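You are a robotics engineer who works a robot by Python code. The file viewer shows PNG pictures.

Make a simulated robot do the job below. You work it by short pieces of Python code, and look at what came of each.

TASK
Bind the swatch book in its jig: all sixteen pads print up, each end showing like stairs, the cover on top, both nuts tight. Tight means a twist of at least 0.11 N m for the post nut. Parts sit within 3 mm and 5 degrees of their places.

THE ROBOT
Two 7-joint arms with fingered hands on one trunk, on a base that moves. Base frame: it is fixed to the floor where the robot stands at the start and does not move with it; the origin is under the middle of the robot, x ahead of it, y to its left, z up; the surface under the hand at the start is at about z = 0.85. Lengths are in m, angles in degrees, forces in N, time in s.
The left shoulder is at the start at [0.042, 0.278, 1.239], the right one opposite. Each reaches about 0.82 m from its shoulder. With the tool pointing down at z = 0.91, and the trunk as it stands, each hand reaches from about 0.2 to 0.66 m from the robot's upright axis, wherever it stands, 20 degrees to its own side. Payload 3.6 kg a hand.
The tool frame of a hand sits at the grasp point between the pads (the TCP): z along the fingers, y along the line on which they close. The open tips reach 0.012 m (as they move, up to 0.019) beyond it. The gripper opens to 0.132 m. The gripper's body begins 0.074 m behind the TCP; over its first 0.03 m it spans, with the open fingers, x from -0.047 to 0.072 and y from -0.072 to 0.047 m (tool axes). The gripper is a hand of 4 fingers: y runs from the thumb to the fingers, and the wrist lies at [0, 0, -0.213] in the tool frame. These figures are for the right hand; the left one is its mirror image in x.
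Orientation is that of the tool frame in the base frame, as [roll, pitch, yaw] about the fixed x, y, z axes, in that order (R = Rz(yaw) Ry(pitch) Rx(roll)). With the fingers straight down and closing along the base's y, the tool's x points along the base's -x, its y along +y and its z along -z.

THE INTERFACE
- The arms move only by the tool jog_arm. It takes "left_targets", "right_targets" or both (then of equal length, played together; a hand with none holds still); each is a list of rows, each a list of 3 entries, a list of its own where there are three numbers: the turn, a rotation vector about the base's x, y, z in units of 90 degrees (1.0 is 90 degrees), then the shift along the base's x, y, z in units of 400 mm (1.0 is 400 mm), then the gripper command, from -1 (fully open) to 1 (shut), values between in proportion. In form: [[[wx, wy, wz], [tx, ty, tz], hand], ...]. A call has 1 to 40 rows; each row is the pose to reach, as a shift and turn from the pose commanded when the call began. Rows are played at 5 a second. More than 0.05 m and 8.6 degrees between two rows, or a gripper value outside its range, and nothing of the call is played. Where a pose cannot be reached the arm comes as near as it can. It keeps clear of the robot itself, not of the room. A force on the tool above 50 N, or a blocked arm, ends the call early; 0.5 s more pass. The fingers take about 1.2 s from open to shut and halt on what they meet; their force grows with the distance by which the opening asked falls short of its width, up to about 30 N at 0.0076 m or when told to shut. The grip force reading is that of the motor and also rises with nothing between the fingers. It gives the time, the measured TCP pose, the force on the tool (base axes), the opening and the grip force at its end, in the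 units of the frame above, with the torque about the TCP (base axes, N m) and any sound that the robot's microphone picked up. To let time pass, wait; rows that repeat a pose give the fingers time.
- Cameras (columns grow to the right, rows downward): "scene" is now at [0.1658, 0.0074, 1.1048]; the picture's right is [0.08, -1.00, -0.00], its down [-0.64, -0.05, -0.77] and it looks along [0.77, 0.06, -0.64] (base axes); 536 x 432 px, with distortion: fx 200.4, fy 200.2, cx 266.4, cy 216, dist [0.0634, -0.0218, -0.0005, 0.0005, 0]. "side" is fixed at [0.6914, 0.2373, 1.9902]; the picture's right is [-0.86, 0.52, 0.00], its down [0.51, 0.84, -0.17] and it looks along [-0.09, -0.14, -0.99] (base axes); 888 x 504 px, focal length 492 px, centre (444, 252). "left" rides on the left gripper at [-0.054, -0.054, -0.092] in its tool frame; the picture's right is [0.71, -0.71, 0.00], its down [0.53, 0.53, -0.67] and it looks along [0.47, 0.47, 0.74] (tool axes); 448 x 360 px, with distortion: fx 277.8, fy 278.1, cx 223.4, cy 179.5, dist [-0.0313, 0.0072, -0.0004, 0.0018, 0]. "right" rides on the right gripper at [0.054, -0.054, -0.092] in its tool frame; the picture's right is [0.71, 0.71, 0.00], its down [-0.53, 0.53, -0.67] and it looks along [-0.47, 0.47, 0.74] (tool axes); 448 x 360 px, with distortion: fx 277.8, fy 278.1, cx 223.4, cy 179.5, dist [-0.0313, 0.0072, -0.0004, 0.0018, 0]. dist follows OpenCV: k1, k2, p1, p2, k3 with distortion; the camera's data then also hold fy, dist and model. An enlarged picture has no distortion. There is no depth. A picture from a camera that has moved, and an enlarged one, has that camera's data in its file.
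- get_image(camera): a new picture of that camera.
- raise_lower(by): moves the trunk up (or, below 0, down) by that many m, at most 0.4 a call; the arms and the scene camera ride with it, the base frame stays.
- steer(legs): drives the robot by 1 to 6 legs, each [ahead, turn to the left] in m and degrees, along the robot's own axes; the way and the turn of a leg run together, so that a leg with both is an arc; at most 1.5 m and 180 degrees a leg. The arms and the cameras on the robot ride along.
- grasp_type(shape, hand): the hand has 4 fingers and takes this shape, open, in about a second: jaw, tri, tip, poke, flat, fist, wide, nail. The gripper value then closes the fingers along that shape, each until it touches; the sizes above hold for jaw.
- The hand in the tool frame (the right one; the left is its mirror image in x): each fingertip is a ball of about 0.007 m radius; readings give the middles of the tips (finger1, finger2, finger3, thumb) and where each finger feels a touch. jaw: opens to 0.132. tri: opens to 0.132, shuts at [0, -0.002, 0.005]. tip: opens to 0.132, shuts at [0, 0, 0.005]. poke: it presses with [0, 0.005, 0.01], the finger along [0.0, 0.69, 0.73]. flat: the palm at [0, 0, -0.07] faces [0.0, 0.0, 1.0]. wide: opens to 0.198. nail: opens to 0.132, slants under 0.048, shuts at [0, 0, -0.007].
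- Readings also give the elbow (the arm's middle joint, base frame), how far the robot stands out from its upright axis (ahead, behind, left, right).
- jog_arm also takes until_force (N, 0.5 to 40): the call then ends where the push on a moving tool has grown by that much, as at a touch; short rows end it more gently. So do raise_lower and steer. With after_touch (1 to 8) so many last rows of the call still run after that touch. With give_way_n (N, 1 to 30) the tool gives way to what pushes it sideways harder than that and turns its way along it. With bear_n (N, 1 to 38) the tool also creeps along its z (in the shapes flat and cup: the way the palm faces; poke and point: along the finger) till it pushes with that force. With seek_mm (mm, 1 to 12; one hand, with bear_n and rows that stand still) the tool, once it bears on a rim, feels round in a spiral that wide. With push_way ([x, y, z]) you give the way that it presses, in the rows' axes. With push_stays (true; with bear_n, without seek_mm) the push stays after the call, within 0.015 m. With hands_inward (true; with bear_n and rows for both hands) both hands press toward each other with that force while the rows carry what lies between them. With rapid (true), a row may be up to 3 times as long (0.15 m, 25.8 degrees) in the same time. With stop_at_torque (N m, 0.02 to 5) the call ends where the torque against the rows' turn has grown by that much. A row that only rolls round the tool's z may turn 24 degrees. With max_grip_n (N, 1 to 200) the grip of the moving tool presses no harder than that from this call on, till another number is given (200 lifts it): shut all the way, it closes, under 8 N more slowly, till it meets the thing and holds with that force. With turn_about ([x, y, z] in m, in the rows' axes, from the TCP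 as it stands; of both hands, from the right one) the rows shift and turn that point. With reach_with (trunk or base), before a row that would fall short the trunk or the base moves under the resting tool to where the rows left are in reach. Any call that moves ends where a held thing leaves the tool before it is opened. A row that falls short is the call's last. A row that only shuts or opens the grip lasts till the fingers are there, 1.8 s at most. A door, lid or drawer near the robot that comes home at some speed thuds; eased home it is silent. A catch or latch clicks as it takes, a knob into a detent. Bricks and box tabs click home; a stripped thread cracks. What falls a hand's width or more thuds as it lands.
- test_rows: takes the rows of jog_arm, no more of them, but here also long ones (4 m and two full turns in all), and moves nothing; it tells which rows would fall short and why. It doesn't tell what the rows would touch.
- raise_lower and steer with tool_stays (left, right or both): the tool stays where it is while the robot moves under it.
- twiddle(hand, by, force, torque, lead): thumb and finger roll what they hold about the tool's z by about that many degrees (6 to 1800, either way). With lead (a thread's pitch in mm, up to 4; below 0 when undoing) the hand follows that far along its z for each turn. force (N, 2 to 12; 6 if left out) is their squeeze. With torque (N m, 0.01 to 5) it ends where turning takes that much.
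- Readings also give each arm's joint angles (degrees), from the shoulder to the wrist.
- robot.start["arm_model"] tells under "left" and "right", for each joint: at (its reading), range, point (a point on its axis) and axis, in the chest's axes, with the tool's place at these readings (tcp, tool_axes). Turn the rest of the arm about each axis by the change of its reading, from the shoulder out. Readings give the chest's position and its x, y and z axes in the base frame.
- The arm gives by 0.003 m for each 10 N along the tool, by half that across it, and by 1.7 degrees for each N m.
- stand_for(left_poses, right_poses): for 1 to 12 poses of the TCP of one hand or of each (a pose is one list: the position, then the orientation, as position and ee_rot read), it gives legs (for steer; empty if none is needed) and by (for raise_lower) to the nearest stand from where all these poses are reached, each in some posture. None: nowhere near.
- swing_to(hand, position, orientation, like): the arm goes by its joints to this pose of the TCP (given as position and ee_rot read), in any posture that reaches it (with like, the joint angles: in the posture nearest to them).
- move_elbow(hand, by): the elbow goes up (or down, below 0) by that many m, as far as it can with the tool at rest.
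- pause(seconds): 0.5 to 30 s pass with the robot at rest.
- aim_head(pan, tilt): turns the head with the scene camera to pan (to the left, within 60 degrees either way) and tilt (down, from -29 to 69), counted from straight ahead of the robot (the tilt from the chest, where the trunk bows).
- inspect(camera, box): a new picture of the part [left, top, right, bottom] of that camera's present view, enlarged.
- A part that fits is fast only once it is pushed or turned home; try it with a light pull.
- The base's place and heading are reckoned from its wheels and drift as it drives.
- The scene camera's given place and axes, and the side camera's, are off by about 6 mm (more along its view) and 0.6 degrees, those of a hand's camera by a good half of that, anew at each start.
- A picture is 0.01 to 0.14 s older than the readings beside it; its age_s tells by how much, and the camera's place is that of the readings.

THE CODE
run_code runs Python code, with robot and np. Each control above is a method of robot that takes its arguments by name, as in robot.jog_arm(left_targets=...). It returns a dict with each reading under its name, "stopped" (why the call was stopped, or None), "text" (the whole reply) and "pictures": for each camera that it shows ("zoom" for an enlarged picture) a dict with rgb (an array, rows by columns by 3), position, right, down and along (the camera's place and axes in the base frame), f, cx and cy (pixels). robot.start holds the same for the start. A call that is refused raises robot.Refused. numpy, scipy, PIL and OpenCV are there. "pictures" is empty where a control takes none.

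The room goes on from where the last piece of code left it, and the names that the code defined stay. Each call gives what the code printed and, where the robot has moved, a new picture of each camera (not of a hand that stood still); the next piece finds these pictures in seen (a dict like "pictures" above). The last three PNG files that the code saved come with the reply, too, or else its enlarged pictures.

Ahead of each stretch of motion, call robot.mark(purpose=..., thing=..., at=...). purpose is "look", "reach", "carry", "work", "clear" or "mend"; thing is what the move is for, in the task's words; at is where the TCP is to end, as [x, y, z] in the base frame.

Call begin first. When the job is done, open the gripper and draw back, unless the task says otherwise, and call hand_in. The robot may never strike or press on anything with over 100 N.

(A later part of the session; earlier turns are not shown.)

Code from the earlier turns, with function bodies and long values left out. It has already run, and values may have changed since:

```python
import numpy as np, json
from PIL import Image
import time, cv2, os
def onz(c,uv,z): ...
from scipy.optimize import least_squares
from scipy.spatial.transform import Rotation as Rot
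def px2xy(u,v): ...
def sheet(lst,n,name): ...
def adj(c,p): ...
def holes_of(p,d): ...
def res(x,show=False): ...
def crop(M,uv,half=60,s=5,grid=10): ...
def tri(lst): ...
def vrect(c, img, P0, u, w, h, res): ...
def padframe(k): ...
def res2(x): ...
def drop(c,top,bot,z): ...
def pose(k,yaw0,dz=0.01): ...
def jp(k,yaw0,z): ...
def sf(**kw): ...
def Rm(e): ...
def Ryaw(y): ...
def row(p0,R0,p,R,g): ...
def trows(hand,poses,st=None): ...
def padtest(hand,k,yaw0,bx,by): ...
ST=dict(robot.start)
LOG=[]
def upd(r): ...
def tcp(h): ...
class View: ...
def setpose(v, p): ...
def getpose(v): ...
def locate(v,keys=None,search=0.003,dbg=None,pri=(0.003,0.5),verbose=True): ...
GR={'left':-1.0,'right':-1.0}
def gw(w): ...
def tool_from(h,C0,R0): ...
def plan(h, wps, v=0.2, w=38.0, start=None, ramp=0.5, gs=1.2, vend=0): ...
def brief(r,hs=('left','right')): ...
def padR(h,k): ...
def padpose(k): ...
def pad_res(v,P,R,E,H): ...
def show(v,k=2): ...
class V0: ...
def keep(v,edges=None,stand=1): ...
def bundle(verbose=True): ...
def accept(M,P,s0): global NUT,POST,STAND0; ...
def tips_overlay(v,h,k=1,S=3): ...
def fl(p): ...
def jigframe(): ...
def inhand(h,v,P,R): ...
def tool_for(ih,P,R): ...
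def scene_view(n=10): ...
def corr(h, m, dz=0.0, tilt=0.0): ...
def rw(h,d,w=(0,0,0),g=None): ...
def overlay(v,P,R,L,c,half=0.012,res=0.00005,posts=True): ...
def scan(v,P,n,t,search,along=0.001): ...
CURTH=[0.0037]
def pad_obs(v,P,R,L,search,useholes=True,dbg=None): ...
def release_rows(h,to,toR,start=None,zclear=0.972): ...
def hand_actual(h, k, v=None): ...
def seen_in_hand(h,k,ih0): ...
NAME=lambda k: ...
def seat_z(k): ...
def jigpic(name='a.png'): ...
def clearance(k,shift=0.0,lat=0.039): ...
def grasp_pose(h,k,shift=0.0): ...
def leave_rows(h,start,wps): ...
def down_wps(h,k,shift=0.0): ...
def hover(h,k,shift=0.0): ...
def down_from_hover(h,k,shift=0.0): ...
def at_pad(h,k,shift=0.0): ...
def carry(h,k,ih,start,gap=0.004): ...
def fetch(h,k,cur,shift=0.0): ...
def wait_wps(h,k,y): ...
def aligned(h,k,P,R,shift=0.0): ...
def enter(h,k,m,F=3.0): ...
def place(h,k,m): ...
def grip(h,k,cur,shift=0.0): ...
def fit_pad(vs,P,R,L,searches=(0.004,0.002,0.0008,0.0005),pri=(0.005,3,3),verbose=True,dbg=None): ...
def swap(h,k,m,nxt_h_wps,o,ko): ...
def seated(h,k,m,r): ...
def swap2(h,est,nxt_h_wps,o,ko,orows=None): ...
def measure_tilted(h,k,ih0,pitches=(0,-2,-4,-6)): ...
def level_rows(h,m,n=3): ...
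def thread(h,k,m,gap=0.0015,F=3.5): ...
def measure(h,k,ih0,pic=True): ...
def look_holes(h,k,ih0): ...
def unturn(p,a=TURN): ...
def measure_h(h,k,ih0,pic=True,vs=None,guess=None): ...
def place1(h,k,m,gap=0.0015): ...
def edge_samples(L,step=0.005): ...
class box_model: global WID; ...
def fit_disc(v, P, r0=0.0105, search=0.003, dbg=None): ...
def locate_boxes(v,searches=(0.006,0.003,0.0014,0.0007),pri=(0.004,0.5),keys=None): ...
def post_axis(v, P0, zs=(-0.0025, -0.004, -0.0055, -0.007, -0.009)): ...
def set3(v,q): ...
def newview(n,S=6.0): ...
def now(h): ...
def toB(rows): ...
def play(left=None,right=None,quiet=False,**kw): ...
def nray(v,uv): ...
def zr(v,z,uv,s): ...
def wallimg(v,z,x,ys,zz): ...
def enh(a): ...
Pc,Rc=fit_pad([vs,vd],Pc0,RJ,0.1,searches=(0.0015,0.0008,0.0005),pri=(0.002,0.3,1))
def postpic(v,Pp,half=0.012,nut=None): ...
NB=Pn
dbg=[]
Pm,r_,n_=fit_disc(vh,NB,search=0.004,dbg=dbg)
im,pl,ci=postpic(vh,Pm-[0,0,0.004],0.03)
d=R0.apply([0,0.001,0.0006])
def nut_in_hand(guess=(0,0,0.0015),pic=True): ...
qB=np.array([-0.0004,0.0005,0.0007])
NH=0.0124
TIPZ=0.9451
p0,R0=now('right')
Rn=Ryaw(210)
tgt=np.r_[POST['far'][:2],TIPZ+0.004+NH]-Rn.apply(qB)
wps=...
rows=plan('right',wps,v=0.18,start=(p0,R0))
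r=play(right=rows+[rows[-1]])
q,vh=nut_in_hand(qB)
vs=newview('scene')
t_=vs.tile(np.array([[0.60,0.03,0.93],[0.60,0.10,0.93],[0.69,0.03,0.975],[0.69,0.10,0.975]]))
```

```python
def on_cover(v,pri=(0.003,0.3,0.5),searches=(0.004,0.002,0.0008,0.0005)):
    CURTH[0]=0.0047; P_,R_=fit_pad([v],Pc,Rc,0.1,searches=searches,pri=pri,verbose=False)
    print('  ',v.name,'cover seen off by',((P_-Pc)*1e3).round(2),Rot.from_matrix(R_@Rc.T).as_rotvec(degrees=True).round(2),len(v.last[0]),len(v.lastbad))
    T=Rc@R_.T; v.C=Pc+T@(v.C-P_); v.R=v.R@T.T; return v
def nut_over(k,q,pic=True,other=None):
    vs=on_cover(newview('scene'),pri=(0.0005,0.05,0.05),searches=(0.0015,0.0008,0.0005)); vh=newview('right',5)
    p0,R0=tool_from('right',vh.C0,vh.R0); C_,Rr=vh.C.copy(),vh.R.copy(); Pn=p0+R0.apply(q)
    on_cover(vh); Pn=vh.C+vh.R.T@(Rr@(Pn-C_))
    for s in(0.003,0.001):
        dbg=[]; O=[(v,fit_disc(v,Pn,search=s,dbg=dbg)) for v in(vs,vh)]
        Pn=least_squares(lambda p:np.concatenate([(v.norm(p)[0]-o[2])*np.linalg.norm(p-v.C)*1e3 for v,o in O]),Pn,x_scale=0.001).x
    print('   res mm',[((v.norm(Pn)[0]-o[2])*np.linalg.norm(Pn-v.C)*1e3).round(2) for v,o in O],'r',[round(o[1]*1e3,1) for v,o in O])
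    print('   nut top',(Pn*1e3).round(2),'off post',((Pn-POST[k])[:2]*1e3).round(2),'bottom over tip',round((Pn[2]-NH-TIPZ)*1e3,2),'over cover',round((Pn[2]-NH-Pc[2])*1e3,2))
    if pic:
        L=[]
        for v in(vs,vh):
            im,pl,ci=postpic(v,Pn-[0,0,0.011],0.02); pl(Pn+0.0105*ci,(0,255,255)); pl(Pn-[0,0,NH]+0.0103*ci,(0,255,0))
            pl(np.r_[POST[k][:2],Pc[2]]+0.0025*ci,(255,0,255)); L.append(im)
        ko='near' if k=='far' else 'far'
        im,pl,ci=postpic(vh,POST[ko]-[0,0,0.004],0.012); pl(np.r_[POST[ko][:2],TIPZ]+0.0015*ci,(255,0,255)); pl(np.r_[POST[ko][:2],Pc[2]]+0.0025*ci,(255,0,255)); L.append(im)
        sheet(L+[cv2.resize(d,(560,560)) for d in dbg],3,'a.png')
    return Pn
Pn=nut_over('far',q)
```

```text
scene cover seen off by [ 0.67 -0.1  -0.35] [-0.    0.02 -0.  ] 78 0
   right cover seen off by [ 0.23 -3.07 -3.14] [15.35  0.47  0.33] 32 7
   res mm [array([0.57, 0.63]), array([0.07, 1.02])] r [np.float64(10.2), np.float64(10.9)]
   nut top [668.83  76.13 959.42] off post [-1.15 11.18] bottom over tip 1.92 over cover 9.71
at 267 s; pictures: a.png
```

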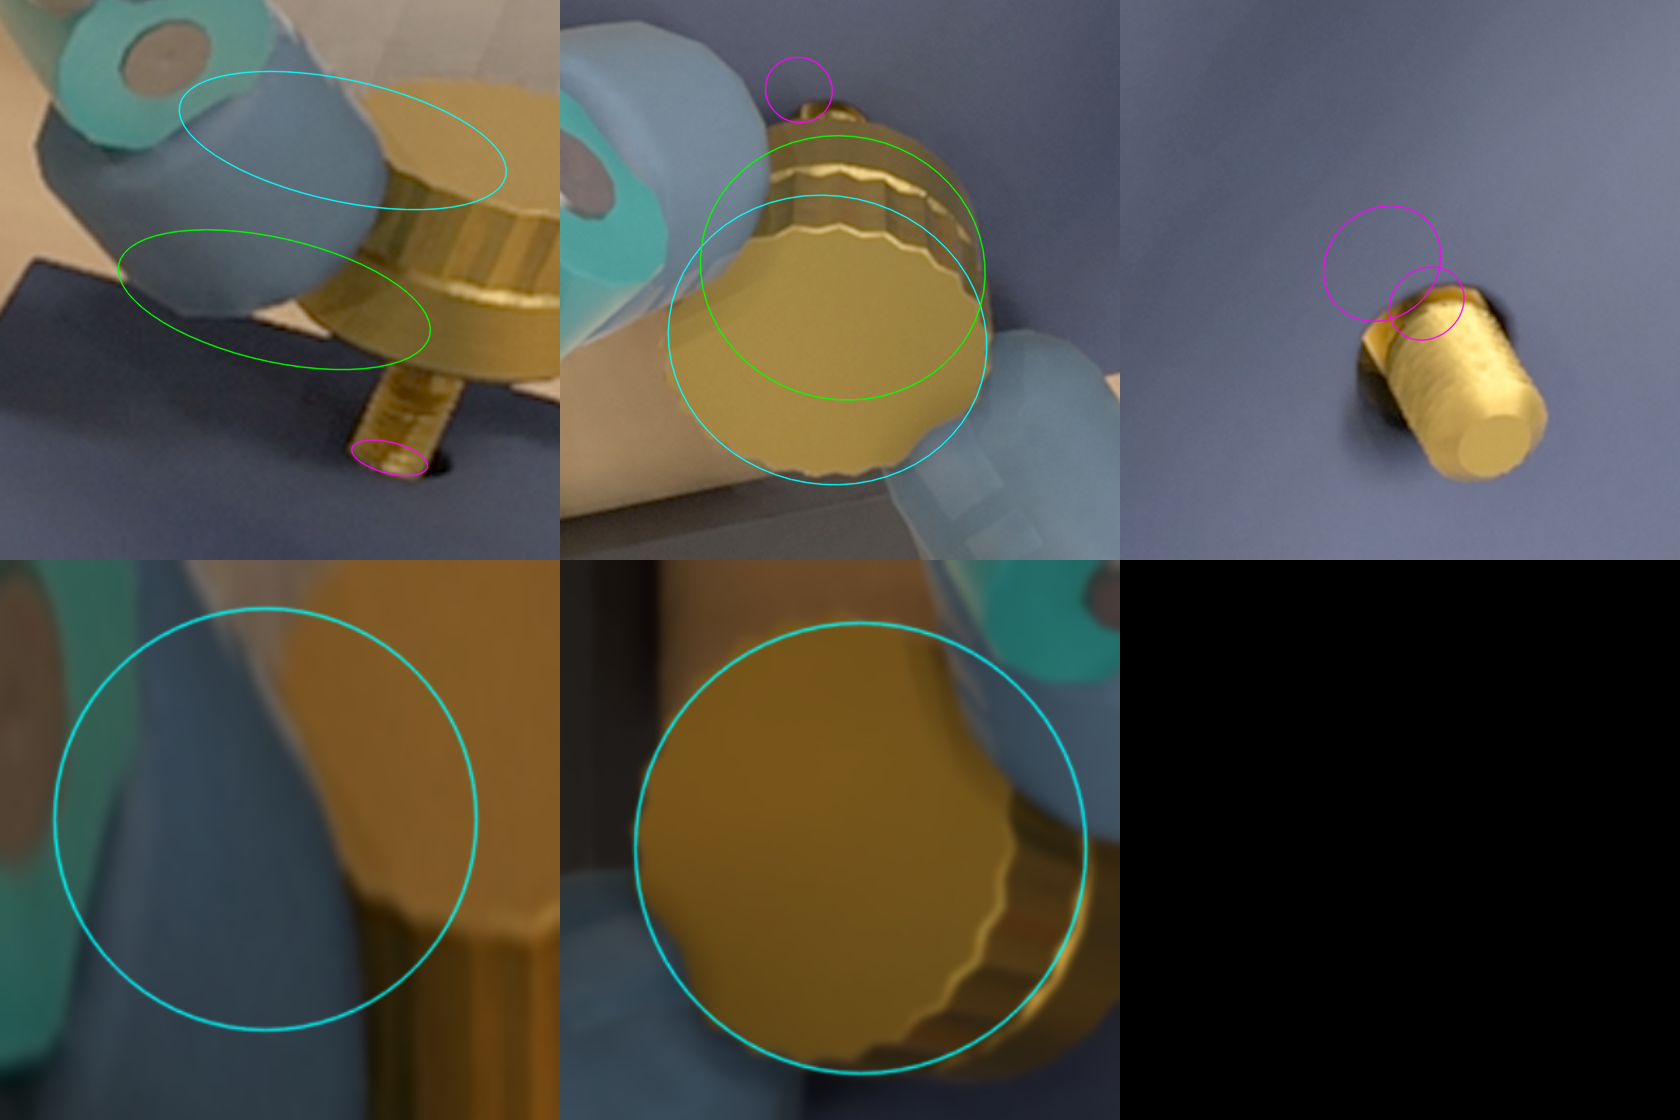

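```python
TIP={k:np.r_[POST[k][:2],TIPZ] for k in('far','near')}
def anchor(v,tips=('near',),pri=0.003,searches=(0.003,0.0015,0.0007)):
    C_=v.C.copy()
    for s in searches:
        E=[]
        for m_,n in edge_samples(0.1,0.004):
            nw=Rc@n; Pw=Pc+Rc@m_
            if (v.C-Pw)@nw>0 and v.name!='scene': continue
            if (v.C-Pw)@nw>0 and s>0.001: continue
            t=np.cross(Rc[:,2],nw); sc=scan(v,Pw,nw,t,s)
            if not sc or not sc[0]: continue
            gm=max(g for a,g in sc[0]); a=min([q for q in sc[0] if q[1]>0.4*gm],key=lambda q:abs(q[0])/s-0.7*q[1]/gm)[0]
            dd=Pw+a*nw-v.C; nn=np.cross(dd,t); E.append((Pw,nn/np.linalg.norm(nn)))
        T=[]
        for k in tips:
            if s<0.002:
                Pw,r_,n_=fit_disc(v,TIP[k],r0=0.0015,search=s); dd=(Pw-v.C)/np.linalg.norm(Pw-v.C); T.append((TIP[k],dd))
        f=lambda C:np.r_[[(P_-C)@nn/0.0001 for P_,nn in E],np.concatenate([np.tile(np.cross(P_-C,dd)/0.0001,6) for P_,dd in T]+[[]]),(C-C_)/pri]
        for fs in(10,3,1.5): v.C=least_squares(f,v.C,x_scale=0.001,loss='cauchy',f_scale=fs).x
    rr=f(v.C)[:len(E)]
    print('  ',v.name,'camera shifted',((v.C-C_)*1e3).round(2),'edges',int((abs(rr)<2).sum()),'/',len(E),'tips',[(np.cross(P_-v.C,dd)*1e3).round(2) for P_,dd in T])
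    return v
def nut_over(k,q,pic=True,tips=None,guess=None):
    ko='near' if k=='far' else 'far'; tips=(ko,) if tips is None else tips
    vs=anchor(newview('scene'),tips,0.0003,(0.0012,0.0007)); vh=newview('right',5)
    p0,R0=tool_from('right',vh.C0,vh.R0); C_=vh.C.copy(); Pn=p0+R0.apply(q)
    anchor(vh,tips); Pn=Pn+vh.C-C_; print('   by hand cam alone',(Pn*1e3).round(2))
    if guess is not None: Pn=guess
    for s in(0.003,0.001):
        dbg=[]; O=[(v,fit_disc(v,Pn,search=s,dbg=dbg)) for v in(vs,vh)]
        Pn=least_squares(lambda p:np.concatenate([(v.norm(p)[0]-o[2])*np.linalg.norm(p-v.C)*1e3 for v,o in O]),Pn,x_scale=0.001).x
    print('   res mm',[((v.norm(Pn)[0]-o[2])*np.linalg.norm(Pn-v.C)*1e3).round(2) for v,o in O],'r',[round(o[1]*1e3,1) for v,o in O])
    print('   nut top',(Pn*1e3).round(2),'off post',((Pn-POST[k])[:2]*1e3).round(2),'bottom over tip',round((Pn[2]-NH-TIPZ)*1e3,2),'over cover',round((Pn[2]-NH-Pc[2])*1e3,2))
    if pic:
        L=[]
        for v in(vs,vh):
            im,pl,ci=postpic(v,Pn-[0,0,0.011],0.02); pl(Pn+0.0105*ci,(0,255,255)); pl(Pn-[0,0,NH]+0.0103*ci,(0,255,0))
            pl(np.r_[POST[k][:2],Pc[2]]+0.0025*ci,(255,0,255)); L.append(im)
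        for v in(vh,vs):
            if not v.inview(POST[ko]): continue
            im,pl,ci=postpic(v,POST[ko]-[0,0,0.004],0.012); pl(TIP[ko]+0.0015*ci,(255,0,255)); pl(np.r_[POST[ko][:2],Pc[2]]+0.0025*ci,(255,0,255)); L.append(im)
        sheet(L+[cv2.resize(d,(560,560)) for d in dbg],3,'a.png')
    return Pn
Pn=nut_over('far',q)
```

```text
scene camera shifted [-0.34  0.1   0.26] edges 75 / 76 tips [array([0.  , 0.05, 0.  ])]
   right camera shifted [ 1.79 -0.62  0.71] edges 20 / 26 tips [array([0.01, 0.01, 0.  ])]
   by hand cam alone [670.74  65.78 961.06]
   res mm [array([-0.02, -0.04]), array([ 0.  , -0.06])] r [np.float64(10.3), np.float64(10.5)]
   nut top [670.77  65.65 961.09] off post [0.79 0.71] bottom over tip 3.59 over cover 11.39
at 267 s; pictures: a.png
```

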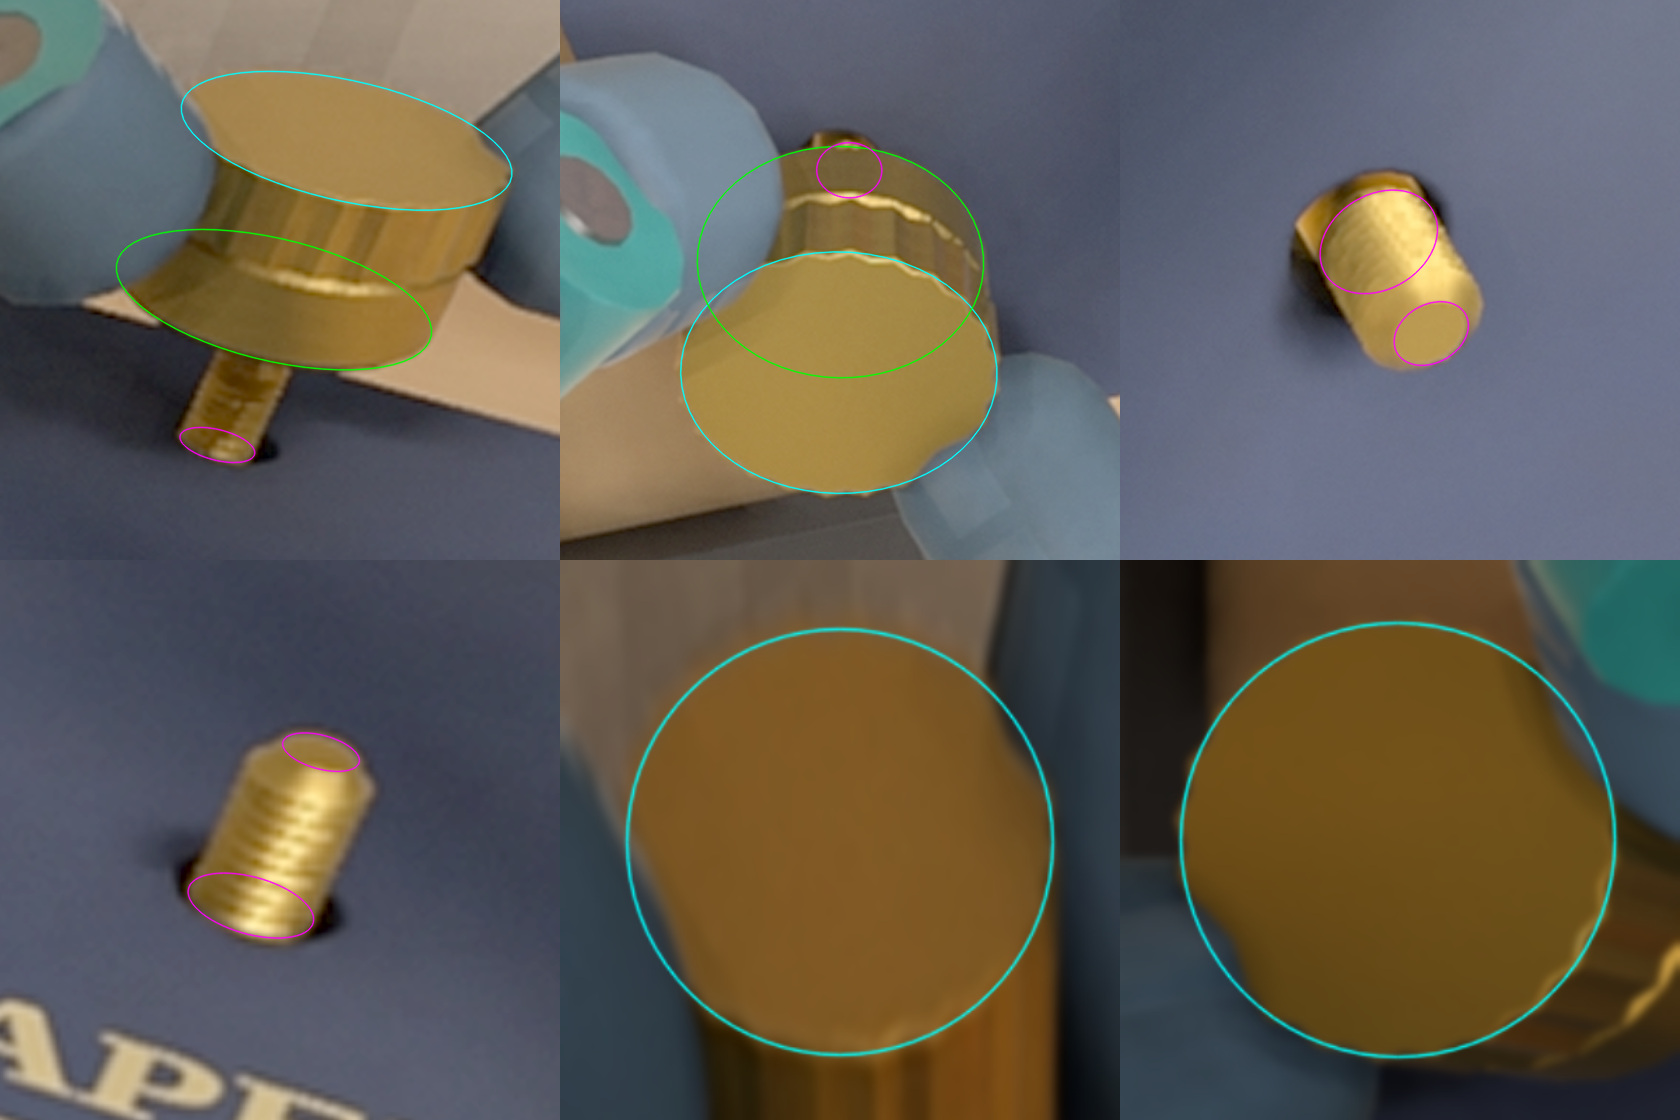

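```python
d=np.array([-0.0006,-0.0007,0])
zs=[0.001,0.0025]+list(np.arange(0.0035,0.0112,0.001))
robot.mark(purpose='carry',thing='first post nut',at=fl(np.r_[POST['far'][:2],0.953]))
r=play(right=[rw('right',d-[0,0,z]) for z in zs],until_force=2.5)
q,vh=nut_in_hand(qB,pic=False)
Pn=nut_over('far',q)
```

```text
t 269.6 stopped: stopped in row 10 (right hand): the force on the tool changed by as much as was asked; the commanded pose now lies on the row's line, as far along as the tool got [('right_touch', [None, [0.0002, 0.0107, 0.0051], None, [0.0001, -0.0113, 0.0058]])]
  right [0.6714, 0.0612, 0.9544] [179.9, 0.1, -150.2] F [-0.1, -1.1, 1.8] T [-0.01, -0.01, 0.0] w 0.0184 gf 6.8
  >> ["right joints allow a turn about the tool's z of: [210.0, -140.0]", "stopped in row 10 (right hand): the force on the tool changed by as much as was asked; the commanded pose now lies on the row's line, as far along as the tool got"]
nut top in tool [-0.7   1.02  0.7 ] r 10.6 per mm deeper [-0.62  0.59  1.  ]
   scene camera shifted [-0.24  0.14  0.2 ] edges 72 / 74 tips [array([-0.  ,  0.04, -0.01])]
   right camera shifted [1.22 0.22 0.47] edges 25 / 30 tips [array([-0.21, -0.04,  0.03])]
   by hand cam alone [670.08  65.02 955.16]
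   res mm [array([0., 0.]), array([0., 0.])] r [np.float64(10.5), np.float64(10.6)]
   nut top [670.08  65.01 955.19] off post [0.1  0.06] bottom over tip -2.31 over cover 5.48
at 270 s; pictures: scene, right, side, a.png
```

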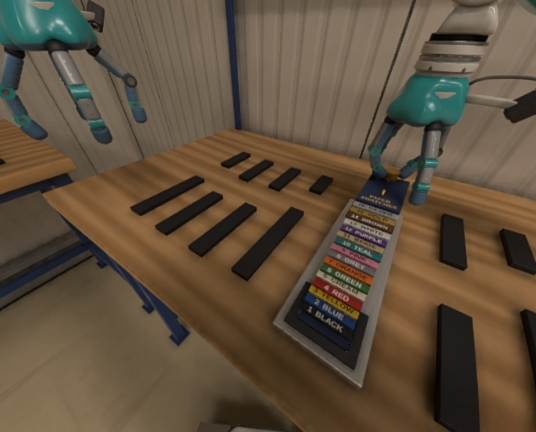

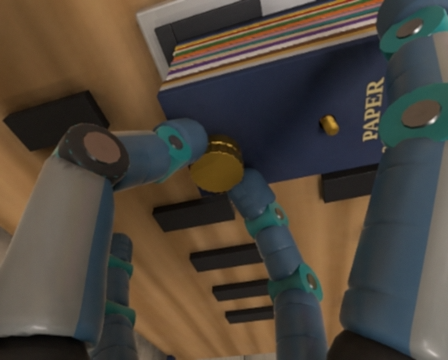

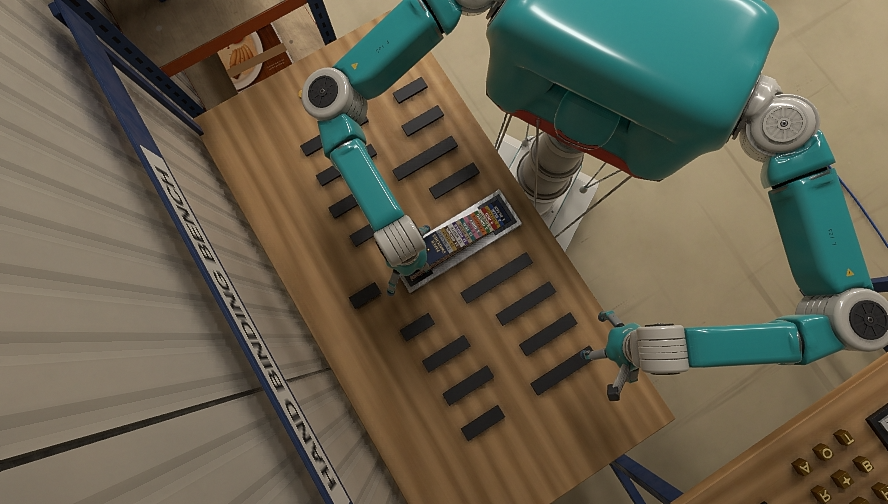

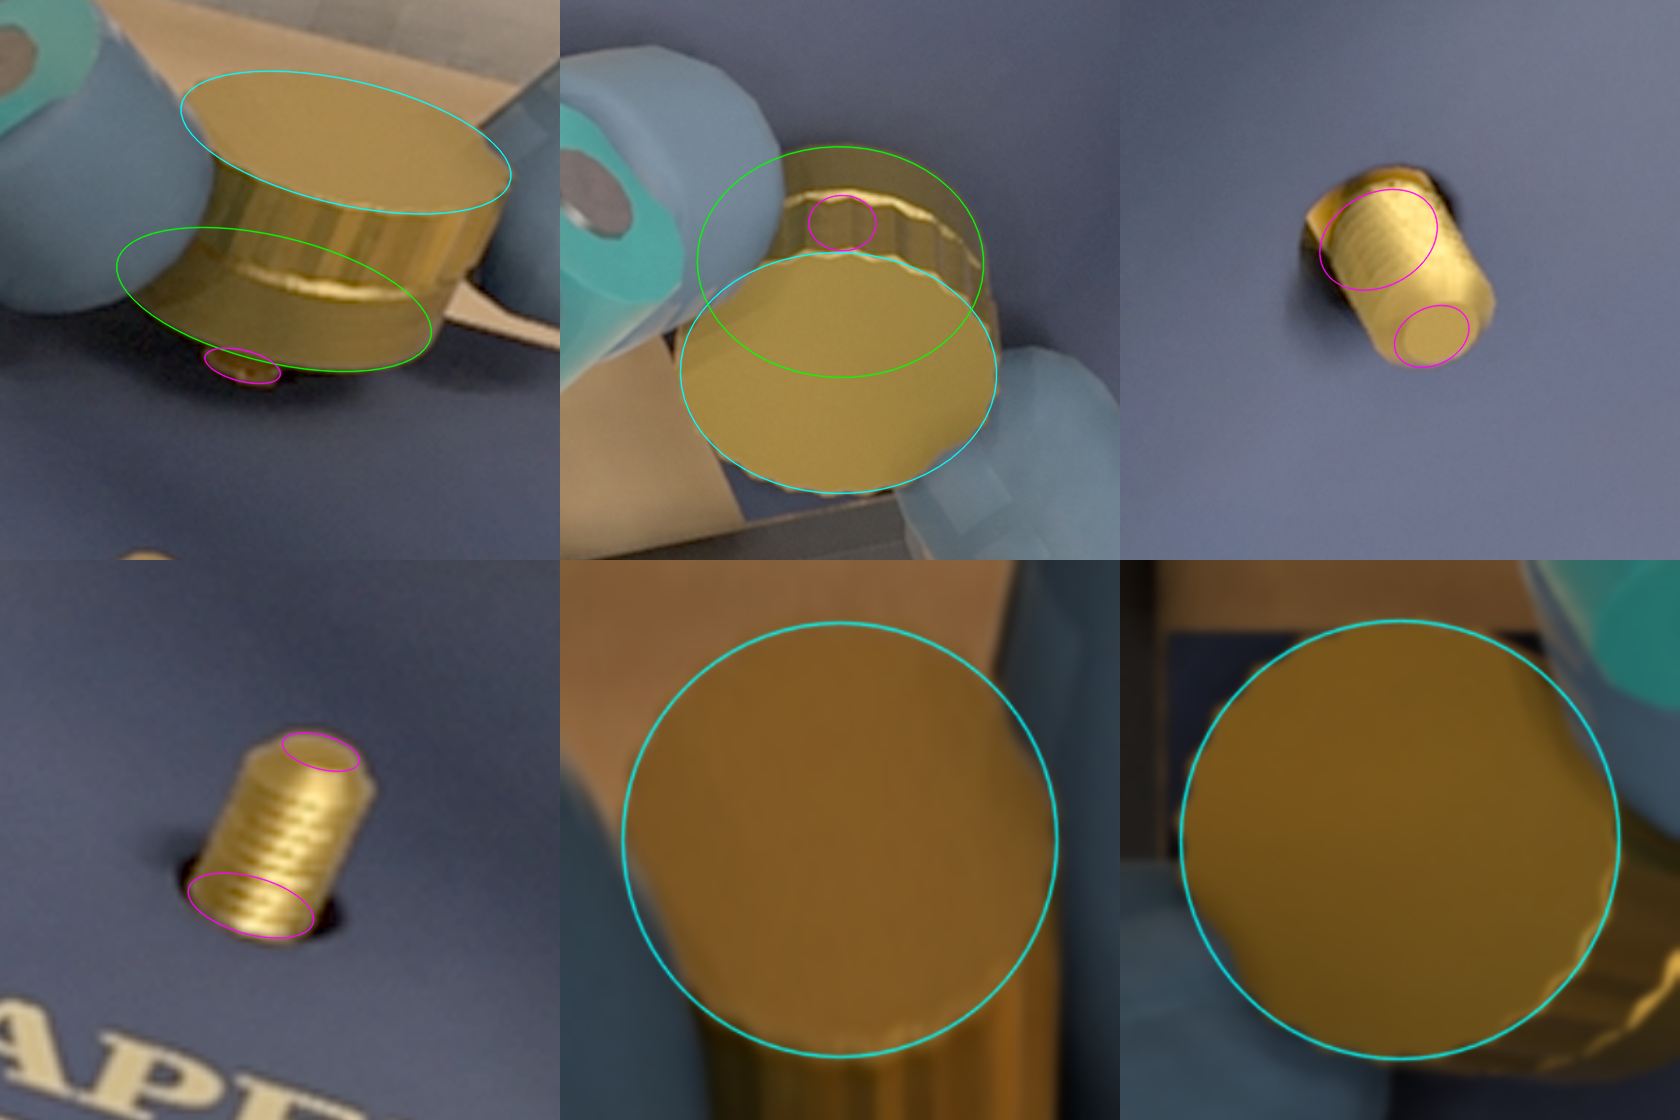

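```python
def wrist_rows(angs,g=None):
    z=Rm(ST['right_ee_rot']).apply([0,0,1.])
    return [[list(map(float,z*a/90)),[0.,0.,0.],float(GR['right'] if g is None else g)] for a in angs]
def raw(rows,**kw):
    r=upd(robot.jog_arm(right_targets=rows,**kw)); GR['right']=rows[-1][2]; brief(r,['right']); return r
angs=[4,12,24,40,58,76,94,112,130,148,164,175,180]
robot.mark(purpose='work',thing='first post nut',at=fl(now('right')[0]))
about=Rm(ST['right_ee_rot']).apply([-0.0002,0.0004,0])
r=raw(wrist_rows(angs),bear_n=2,stop_at_torque=0.1)
q,vh=nut_in_hand(qB,pic=False)
Pn=nut_over('far',q)
```

```text
t 272.6 stopped: None [('right_touch', [None, [0.0007, 0.0115, 0.0052], None, [0.0006, -0.0101, 0.0044]])]
  right [0.6712, 0.0617, 0.9541] [-179.8, -0.1, 29.5] F [-0.5, 2.8, 1.2] T [0.02, 0.01, 0.01] w 0.0185 gf 6.9
  >> ["right joints allow a turn about the tool's z of: [30.0, -320.0]"]
nut top in tool [-0.5   0.67  0.7 ] r 10.5 per mm deeper [-0.62  0.58  1.  ]
   scene camera shifted [-0.26  0.53  0.2 ] edges 70 / 71 tips [array([0.  , 0.06, 0.  ])]
   right camera shifted [-1.96 -0.61 -1.04] edges 17 / 18 tips [array([-0.01, -0.01,  0.01])]
   by hand cam alone [666.91  62.36 952.02]
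   res mm [array([ 0.26, -0.09]), array([-0.17, -0.36])] r [np.float64(10.1), np.float64(10.6)]
   nut top [666.56  61.8  950.74] off post [-3.42 -3.14] bottom over tip -6.76 over cover 1.04
at 273 s; pictures: scene, right, side, a.png
```

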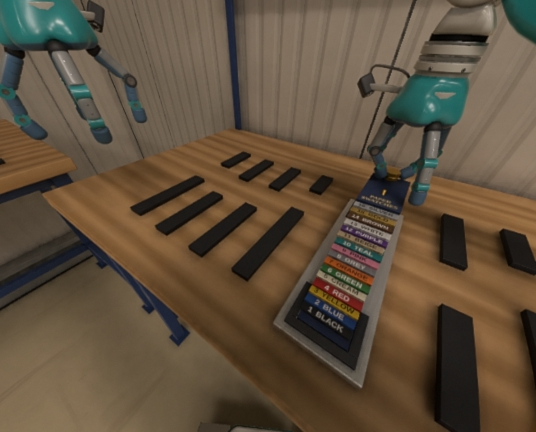

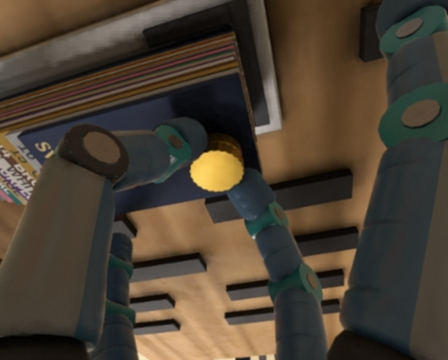

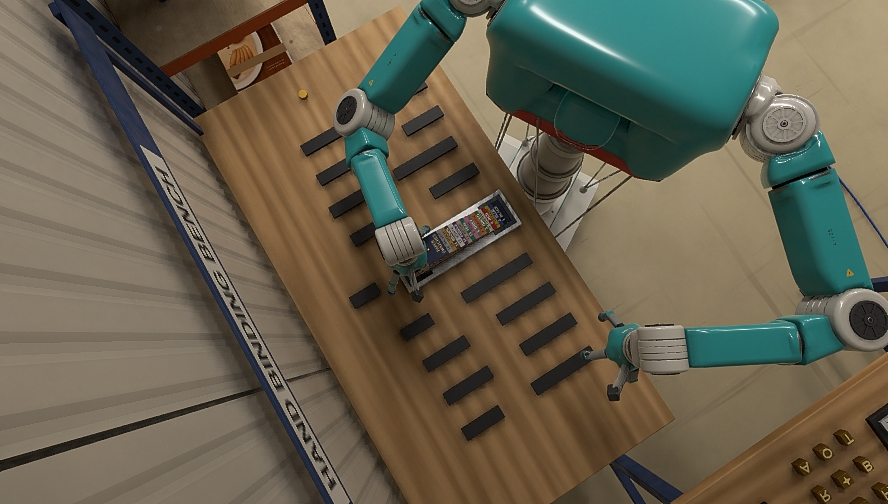

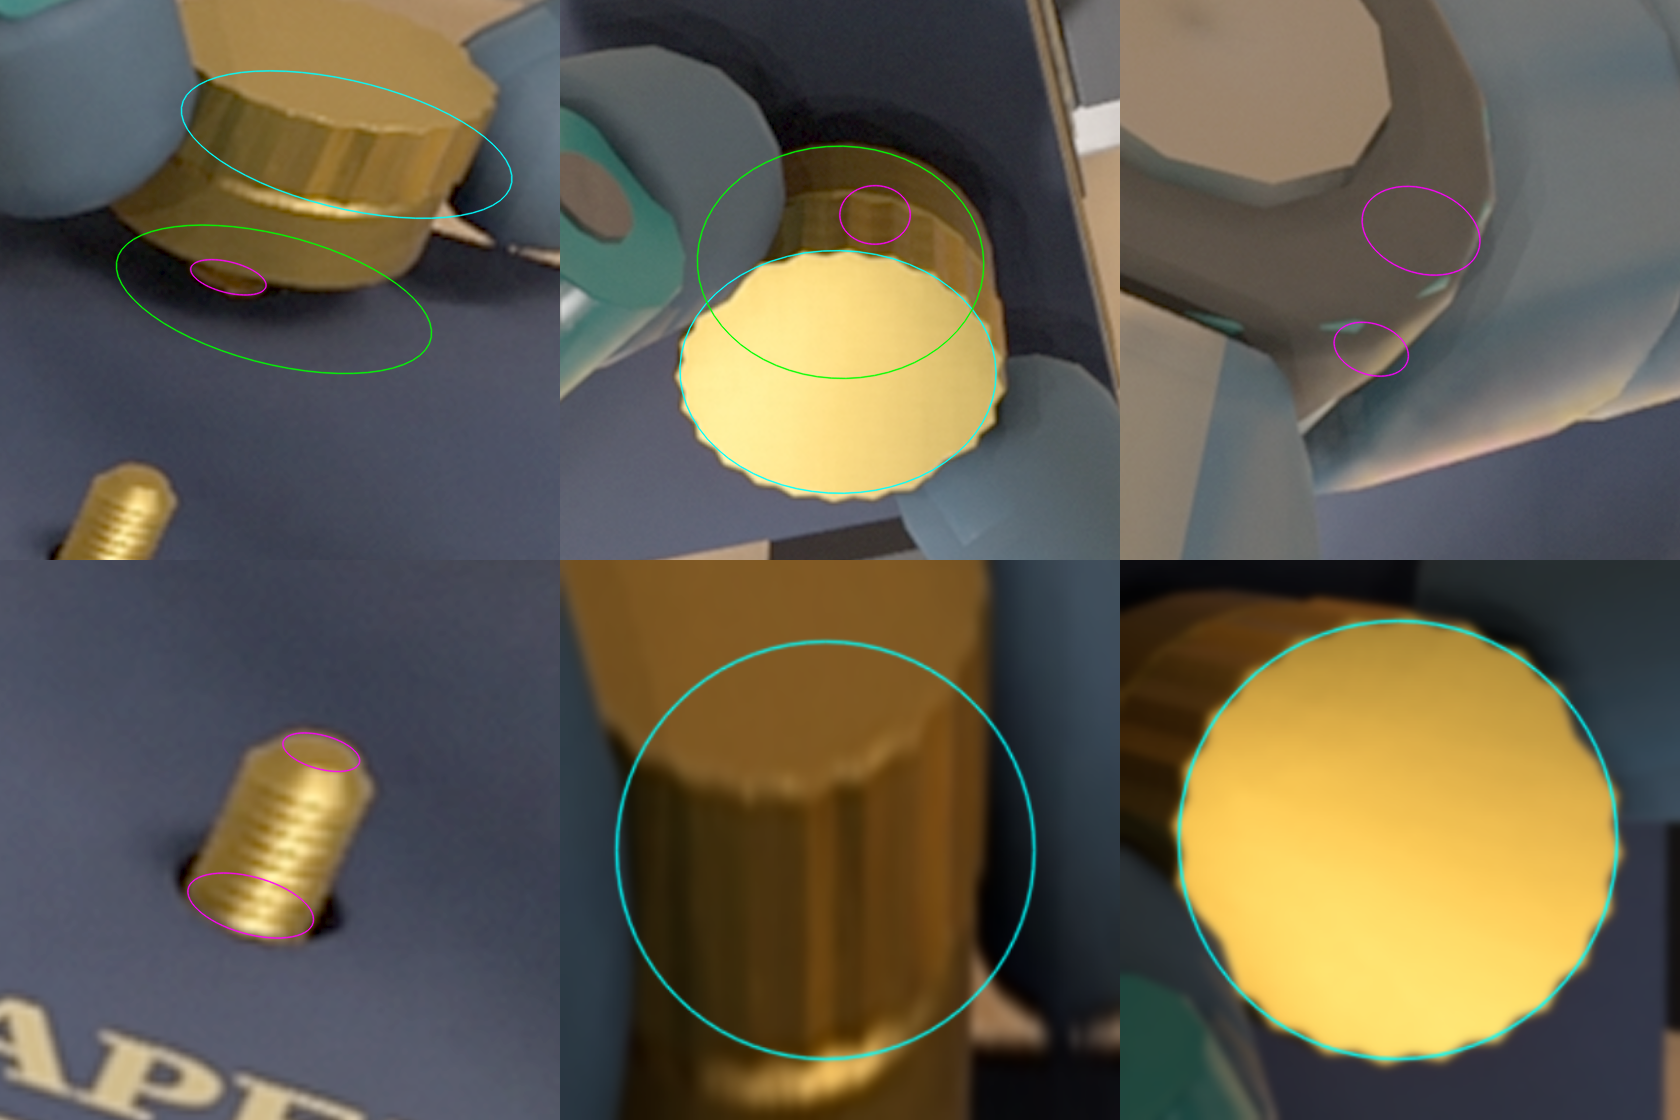

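```python
def nut_z(k,z0,tips=None,pic=True,name='a.png'):
    ko='near' if k=='far' else 'far'; tips=(ko,) if tips is None else tips
    vs=anchor(newview('scene'),tips,0.0003,(0.0012,0.0007)); Pn=np.r_[POST[k][:2],z0]
    for s in(0.004,0.001):
        dbg=[]; Pw,r_,n_=fit_disc(vs,Pn,search=s,dbg=dbg); d=Pw-vs.C; Pn=vs.C+d*(POST[k][0]+0.0001-vs.C[0])/d[0]
    print('   nut top z',round(Pn[2]*1e3,2),'y off',round((Pn[1]-POST[k][1])*1e3,2),'gap to cover',round((Pn[2]-NH-Pc[2])*1e3,2),'r',round(r_*1e3,1))
    if pic:
        im,pl,ci=postpic(vs,Pn-[0,0,0.009],0.02); im0=im.copy(); pl(Pn+0.0105*ci,(0,255,255)); pl(Pn-[0,0,NH]+0.0103*ci,(0,255,0)); pl(np.r_[POST[k][:2],Pc[2]]+0.0103*ci,(255,0,255))
        sheet([im,im0,cv2.resize(dbg[0],(560,560))],3,name)
    return Pn[2]
zB=nut_z('far',0.9548)
```

```text
scene camera shifted [-0.27  0.53  0.2 ] edges 71 / 73 tips [array([0.  , 0.06, 0.  ])]
   nut top z 954.8 y off -0.1 gap to cover 5.09 r 10.4
at 273 s; pictures: a.png
```

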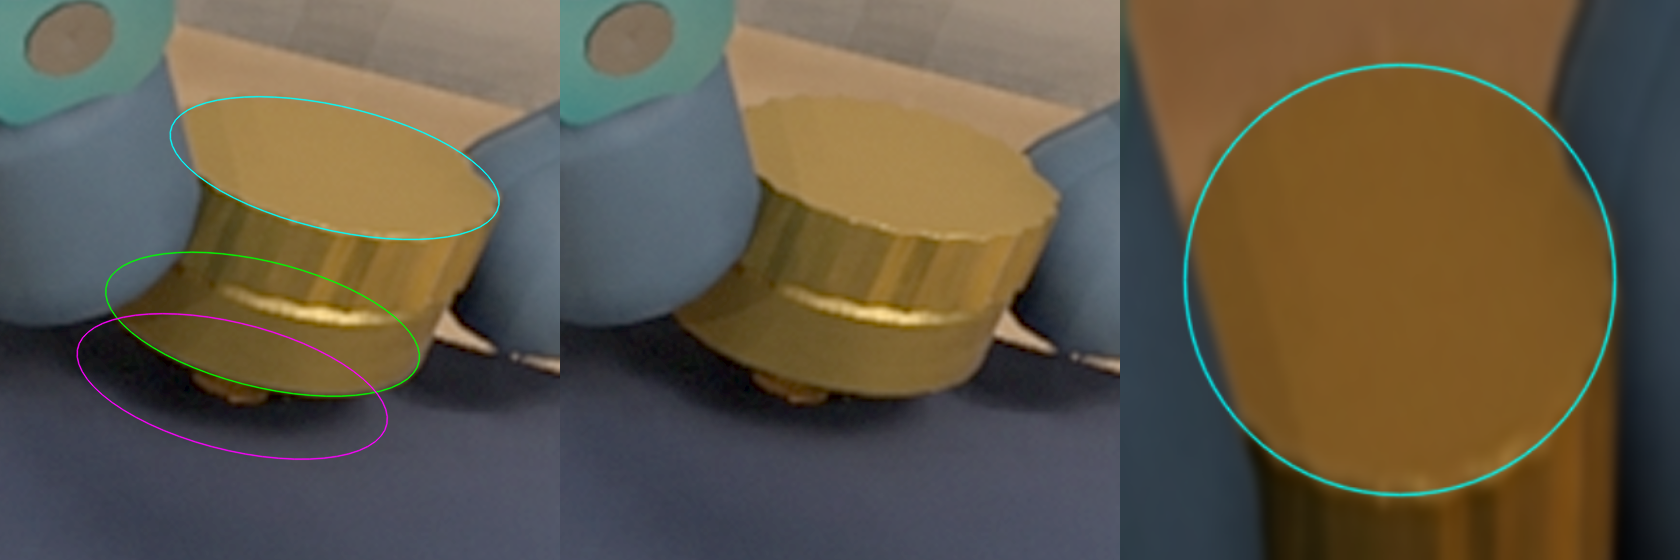

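```python
robot.mark(purpose='work',thing='first post nut',at=fl(np.r_[POST['far'][:2],0.950]))
t0=ST['clock']
r=upd(robot.twiddle(hand='right',by=720,lead=0.8,torque=0.14,force=6))
brief(r,['right']); print(r['clock']-t0, r['right_fingertips'])
zB=nut_z('far',0.9535)
```

```text
t 319.9 stopped: None []
  right [0.6697, 0.063, 0.9496] [-179.2, 0.3, 29.2] F [-0.4, 0.0, 0.5] T [0.02, 0.02, 0.01] w 0.0247 gf 0.1
  >> ['fingers rolled: 720.0', 'strokes: 5']
47.299999999999955 [[0.0959, 0.0001, -0.0092], [0.0001, 0.0203, 0.0055], [-0.092, -0.0003, -0.0047], [0.0006, -0.0192, 0.0052]]
   scene camera shifted [-0.24  0.42  0.28] edges 66 / 68 tips [array([0.  , 0.04, 0.  ])]
   nut top z 953.24 y off -0.0 gap to cover 3.54 r 10.6
at 320 s; pictures: scene, right, side, a.png
```

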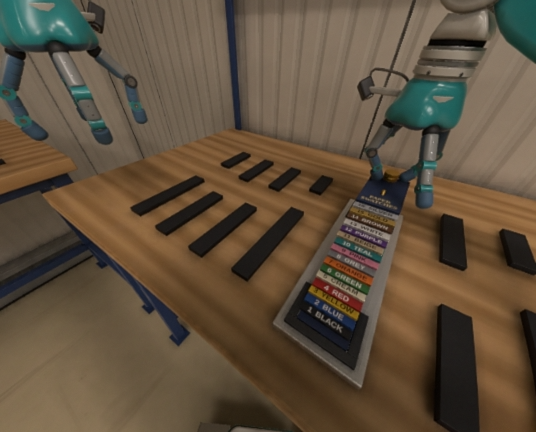

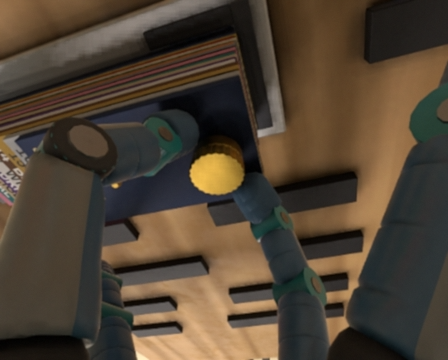

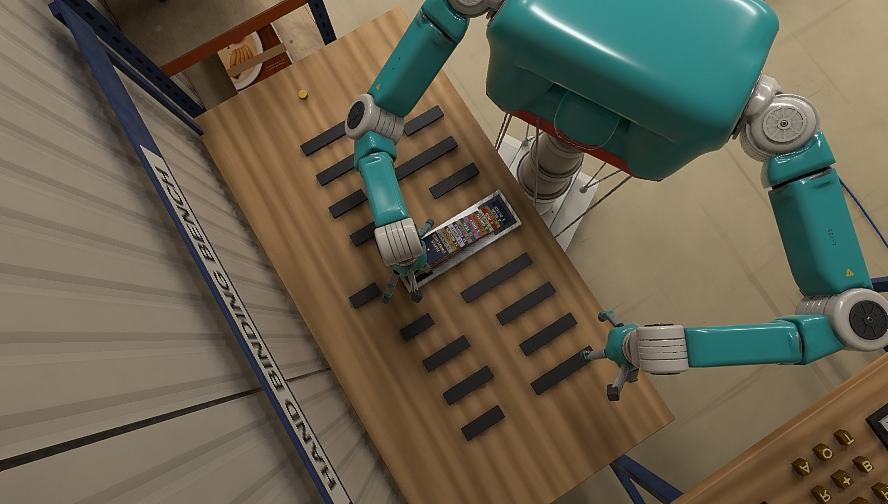

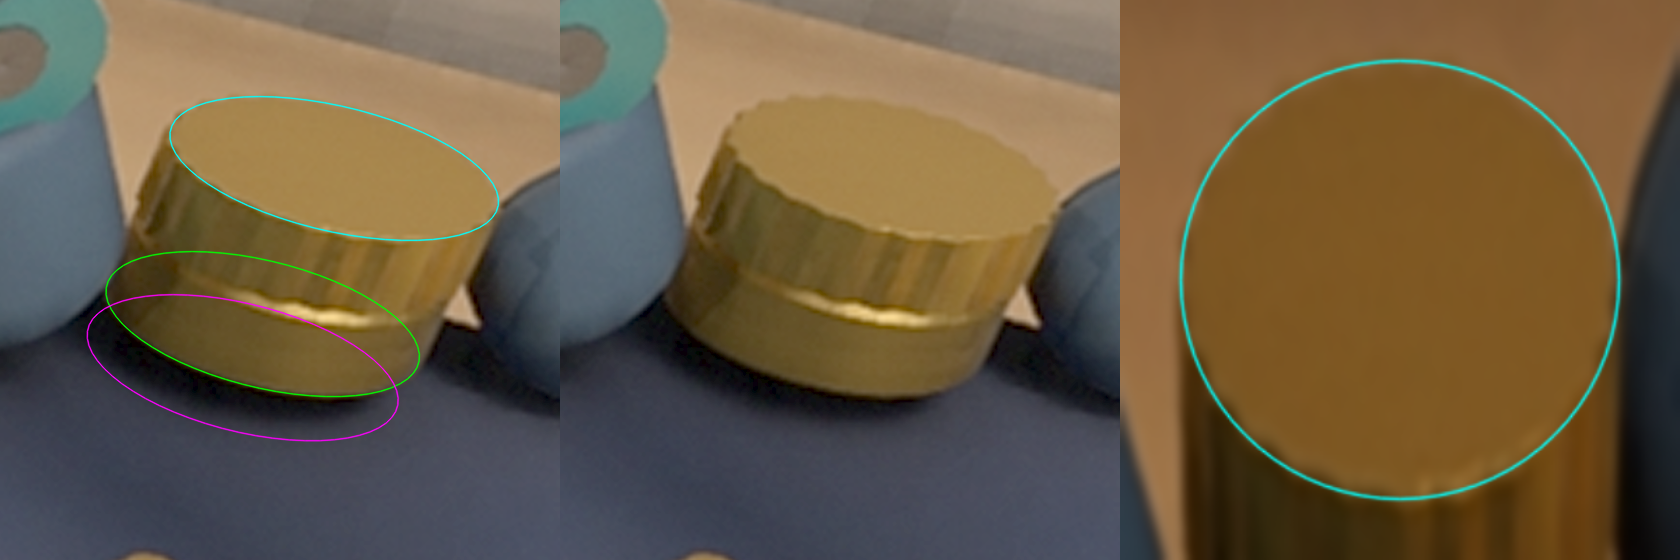

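```python
print(r['text'])
for l in LOG[-4:]: print(l['clock'],l['right_joint angles'],l['right_elbow'],l['chest position'],l['chest axes'][0])
GR['right']=gw(r['right_grip_width'])
def tool_vs_nut(zn,k,pic=False):
    # the tool's true place, from the nut (known on its post) in the hand camera
    vh=newview('right',5); dbg=[]; p0,R0=tool_from('right',vh.C0,vh.R0); Pn=np.r_[POST[k][:2],zn]; out=[]
    Pm,r_,n_=fit_disc(vh,Pn,search=0.004,dbg=dbg)
    print('   reading',(p0*1e3).round(2),'nut seen off its post by',((Pm-Pn)*1e3).round(2),'r',round(r_*1e3,2),'in tool',(R0.inv().apply(Pm-p0)*1e3).round(2))
    if pic: sheet(dbg,1,'b.png')
    return p0,R0,Pm,vh
p0,R0,Pm,vh=tool_vs_nut(zB,'far',True)
vs=newview('scene')
t_=vs.tile(np.array([[0.63,0.03,0.93],[0.63,0.10,0.93],[0.69,0.03,0.965],[0.69,0.10,0.965]])); Image.fromarray((255*(t_['rgb']/255.)**0.6).astype(np.uint8)).resize((1072,864)).save('a.png')
```

```text
clock: 319.9
left_position: [0.4215, 0.4252, 1.021]
left_ee_rot: [-179.6, 0.1, -105.0]
left_force: [0.6, -0.1, -0.4]
left_mean force: [0.05, 0.12, 0.11]
left_wrist_torque: [-0.04, -0.04, -0.01]
left_grip_width: 0.0951
left_gripper_force: 0.1
left_shape: jaw
left_fingertips: [[-0.0551, -0.0006, 0.0057], [-0.0002, 0.0548, 0.004], [0.055, -0.0005, 0.0059], [0.0003, -0.0552, 0.0053]]
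left_joint angles: [69.2, 61.3, -61.6, 106.6, -92.3, 91.6, 13.8]
left_elbow: [0.1501, 0.5361, 1.2273]
right_position: [0.6697, 0.063, 0.9496]
right_ee_rot: [-179.2, 0.3, 29.2]
right_force: [-0.4, 0.0, 0.5]
right_mean force: [-0.1, 0.15, -0.09]
right_wrist_torque: [0.02, 0.02, 0.01]
right_grip_width: 0.0247
right_gripper_force: 0.1
right_shape: tip
right_fingertips: [[0.0959, 0.0001, -0.0092], [0.0001, 0.0203, 0.0055], [-0.092, -0.0003, -0.0047], [0.0006, -0.0192, 0.0052]]
right_joint angles: [48.1, 24.7, -29.9, 91.0, 49.5, -115.3, 137.7]
right_elbow: [0.5862, -0.1938, 1.0576]
trunk travel left (down, up): [-0.502, 0.173]
robot x, y, heading: [0.1601, -0.0258, 29.7]
stands out: [0.59, 0.256, 0.557, 0.437]
chest position: [0.1636, -0.0224, 1.2261]
chest axes: [[0.8673, 0.4976, -0.0106], [-0.4976, 0.8674, 0.0], [0.0092, 0.0053, 0.9999]]
head pan, tilt: [4.7, 39.8]
fingers rolled: 720.0
strokes: 5
267.1 [64.3, 41.2, -57.7, 92.2, 74.7, -95.2, -30.7] [0.6351, -0.2284, 1.1573] [0.1637, -0.0224, 1.2257] [0.8673, 0.4976, -0.0107]
269.6 [63.6, 41.0, -58.0, 92.2, 74.0, -94.6, -30.7] [0.6353, -0.2262, 1.1528] [0.1634, -0.0224, 1.2257] [0.8673, 0.4976, -0.0105]
272.6 [51.1, 29.0, -35.8, 91.6, 55.7, -111.5, 141.3] [0.6006, -0.2071, 1.0774] [0.1634, -0.0219, 1.2257] [0.8674, 0.4976, -0.0107]
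319.9 [48.1, 24.7, -29.9, 91.0, 49.5, -115.3, 137.7] [0.5862, -0.1938, 1.0576] [0.1636, -0.0224, 1.2261] [0.8673, 0.4976, -0.0106]
   reading [668.13  63.73 950.48] nut seen off its post by [-1.4 -0.7  0. ] r 10.3 in tool [ 0.63 -0.26 -2.76]
at 320 s; pictures: b.png, a.png
```

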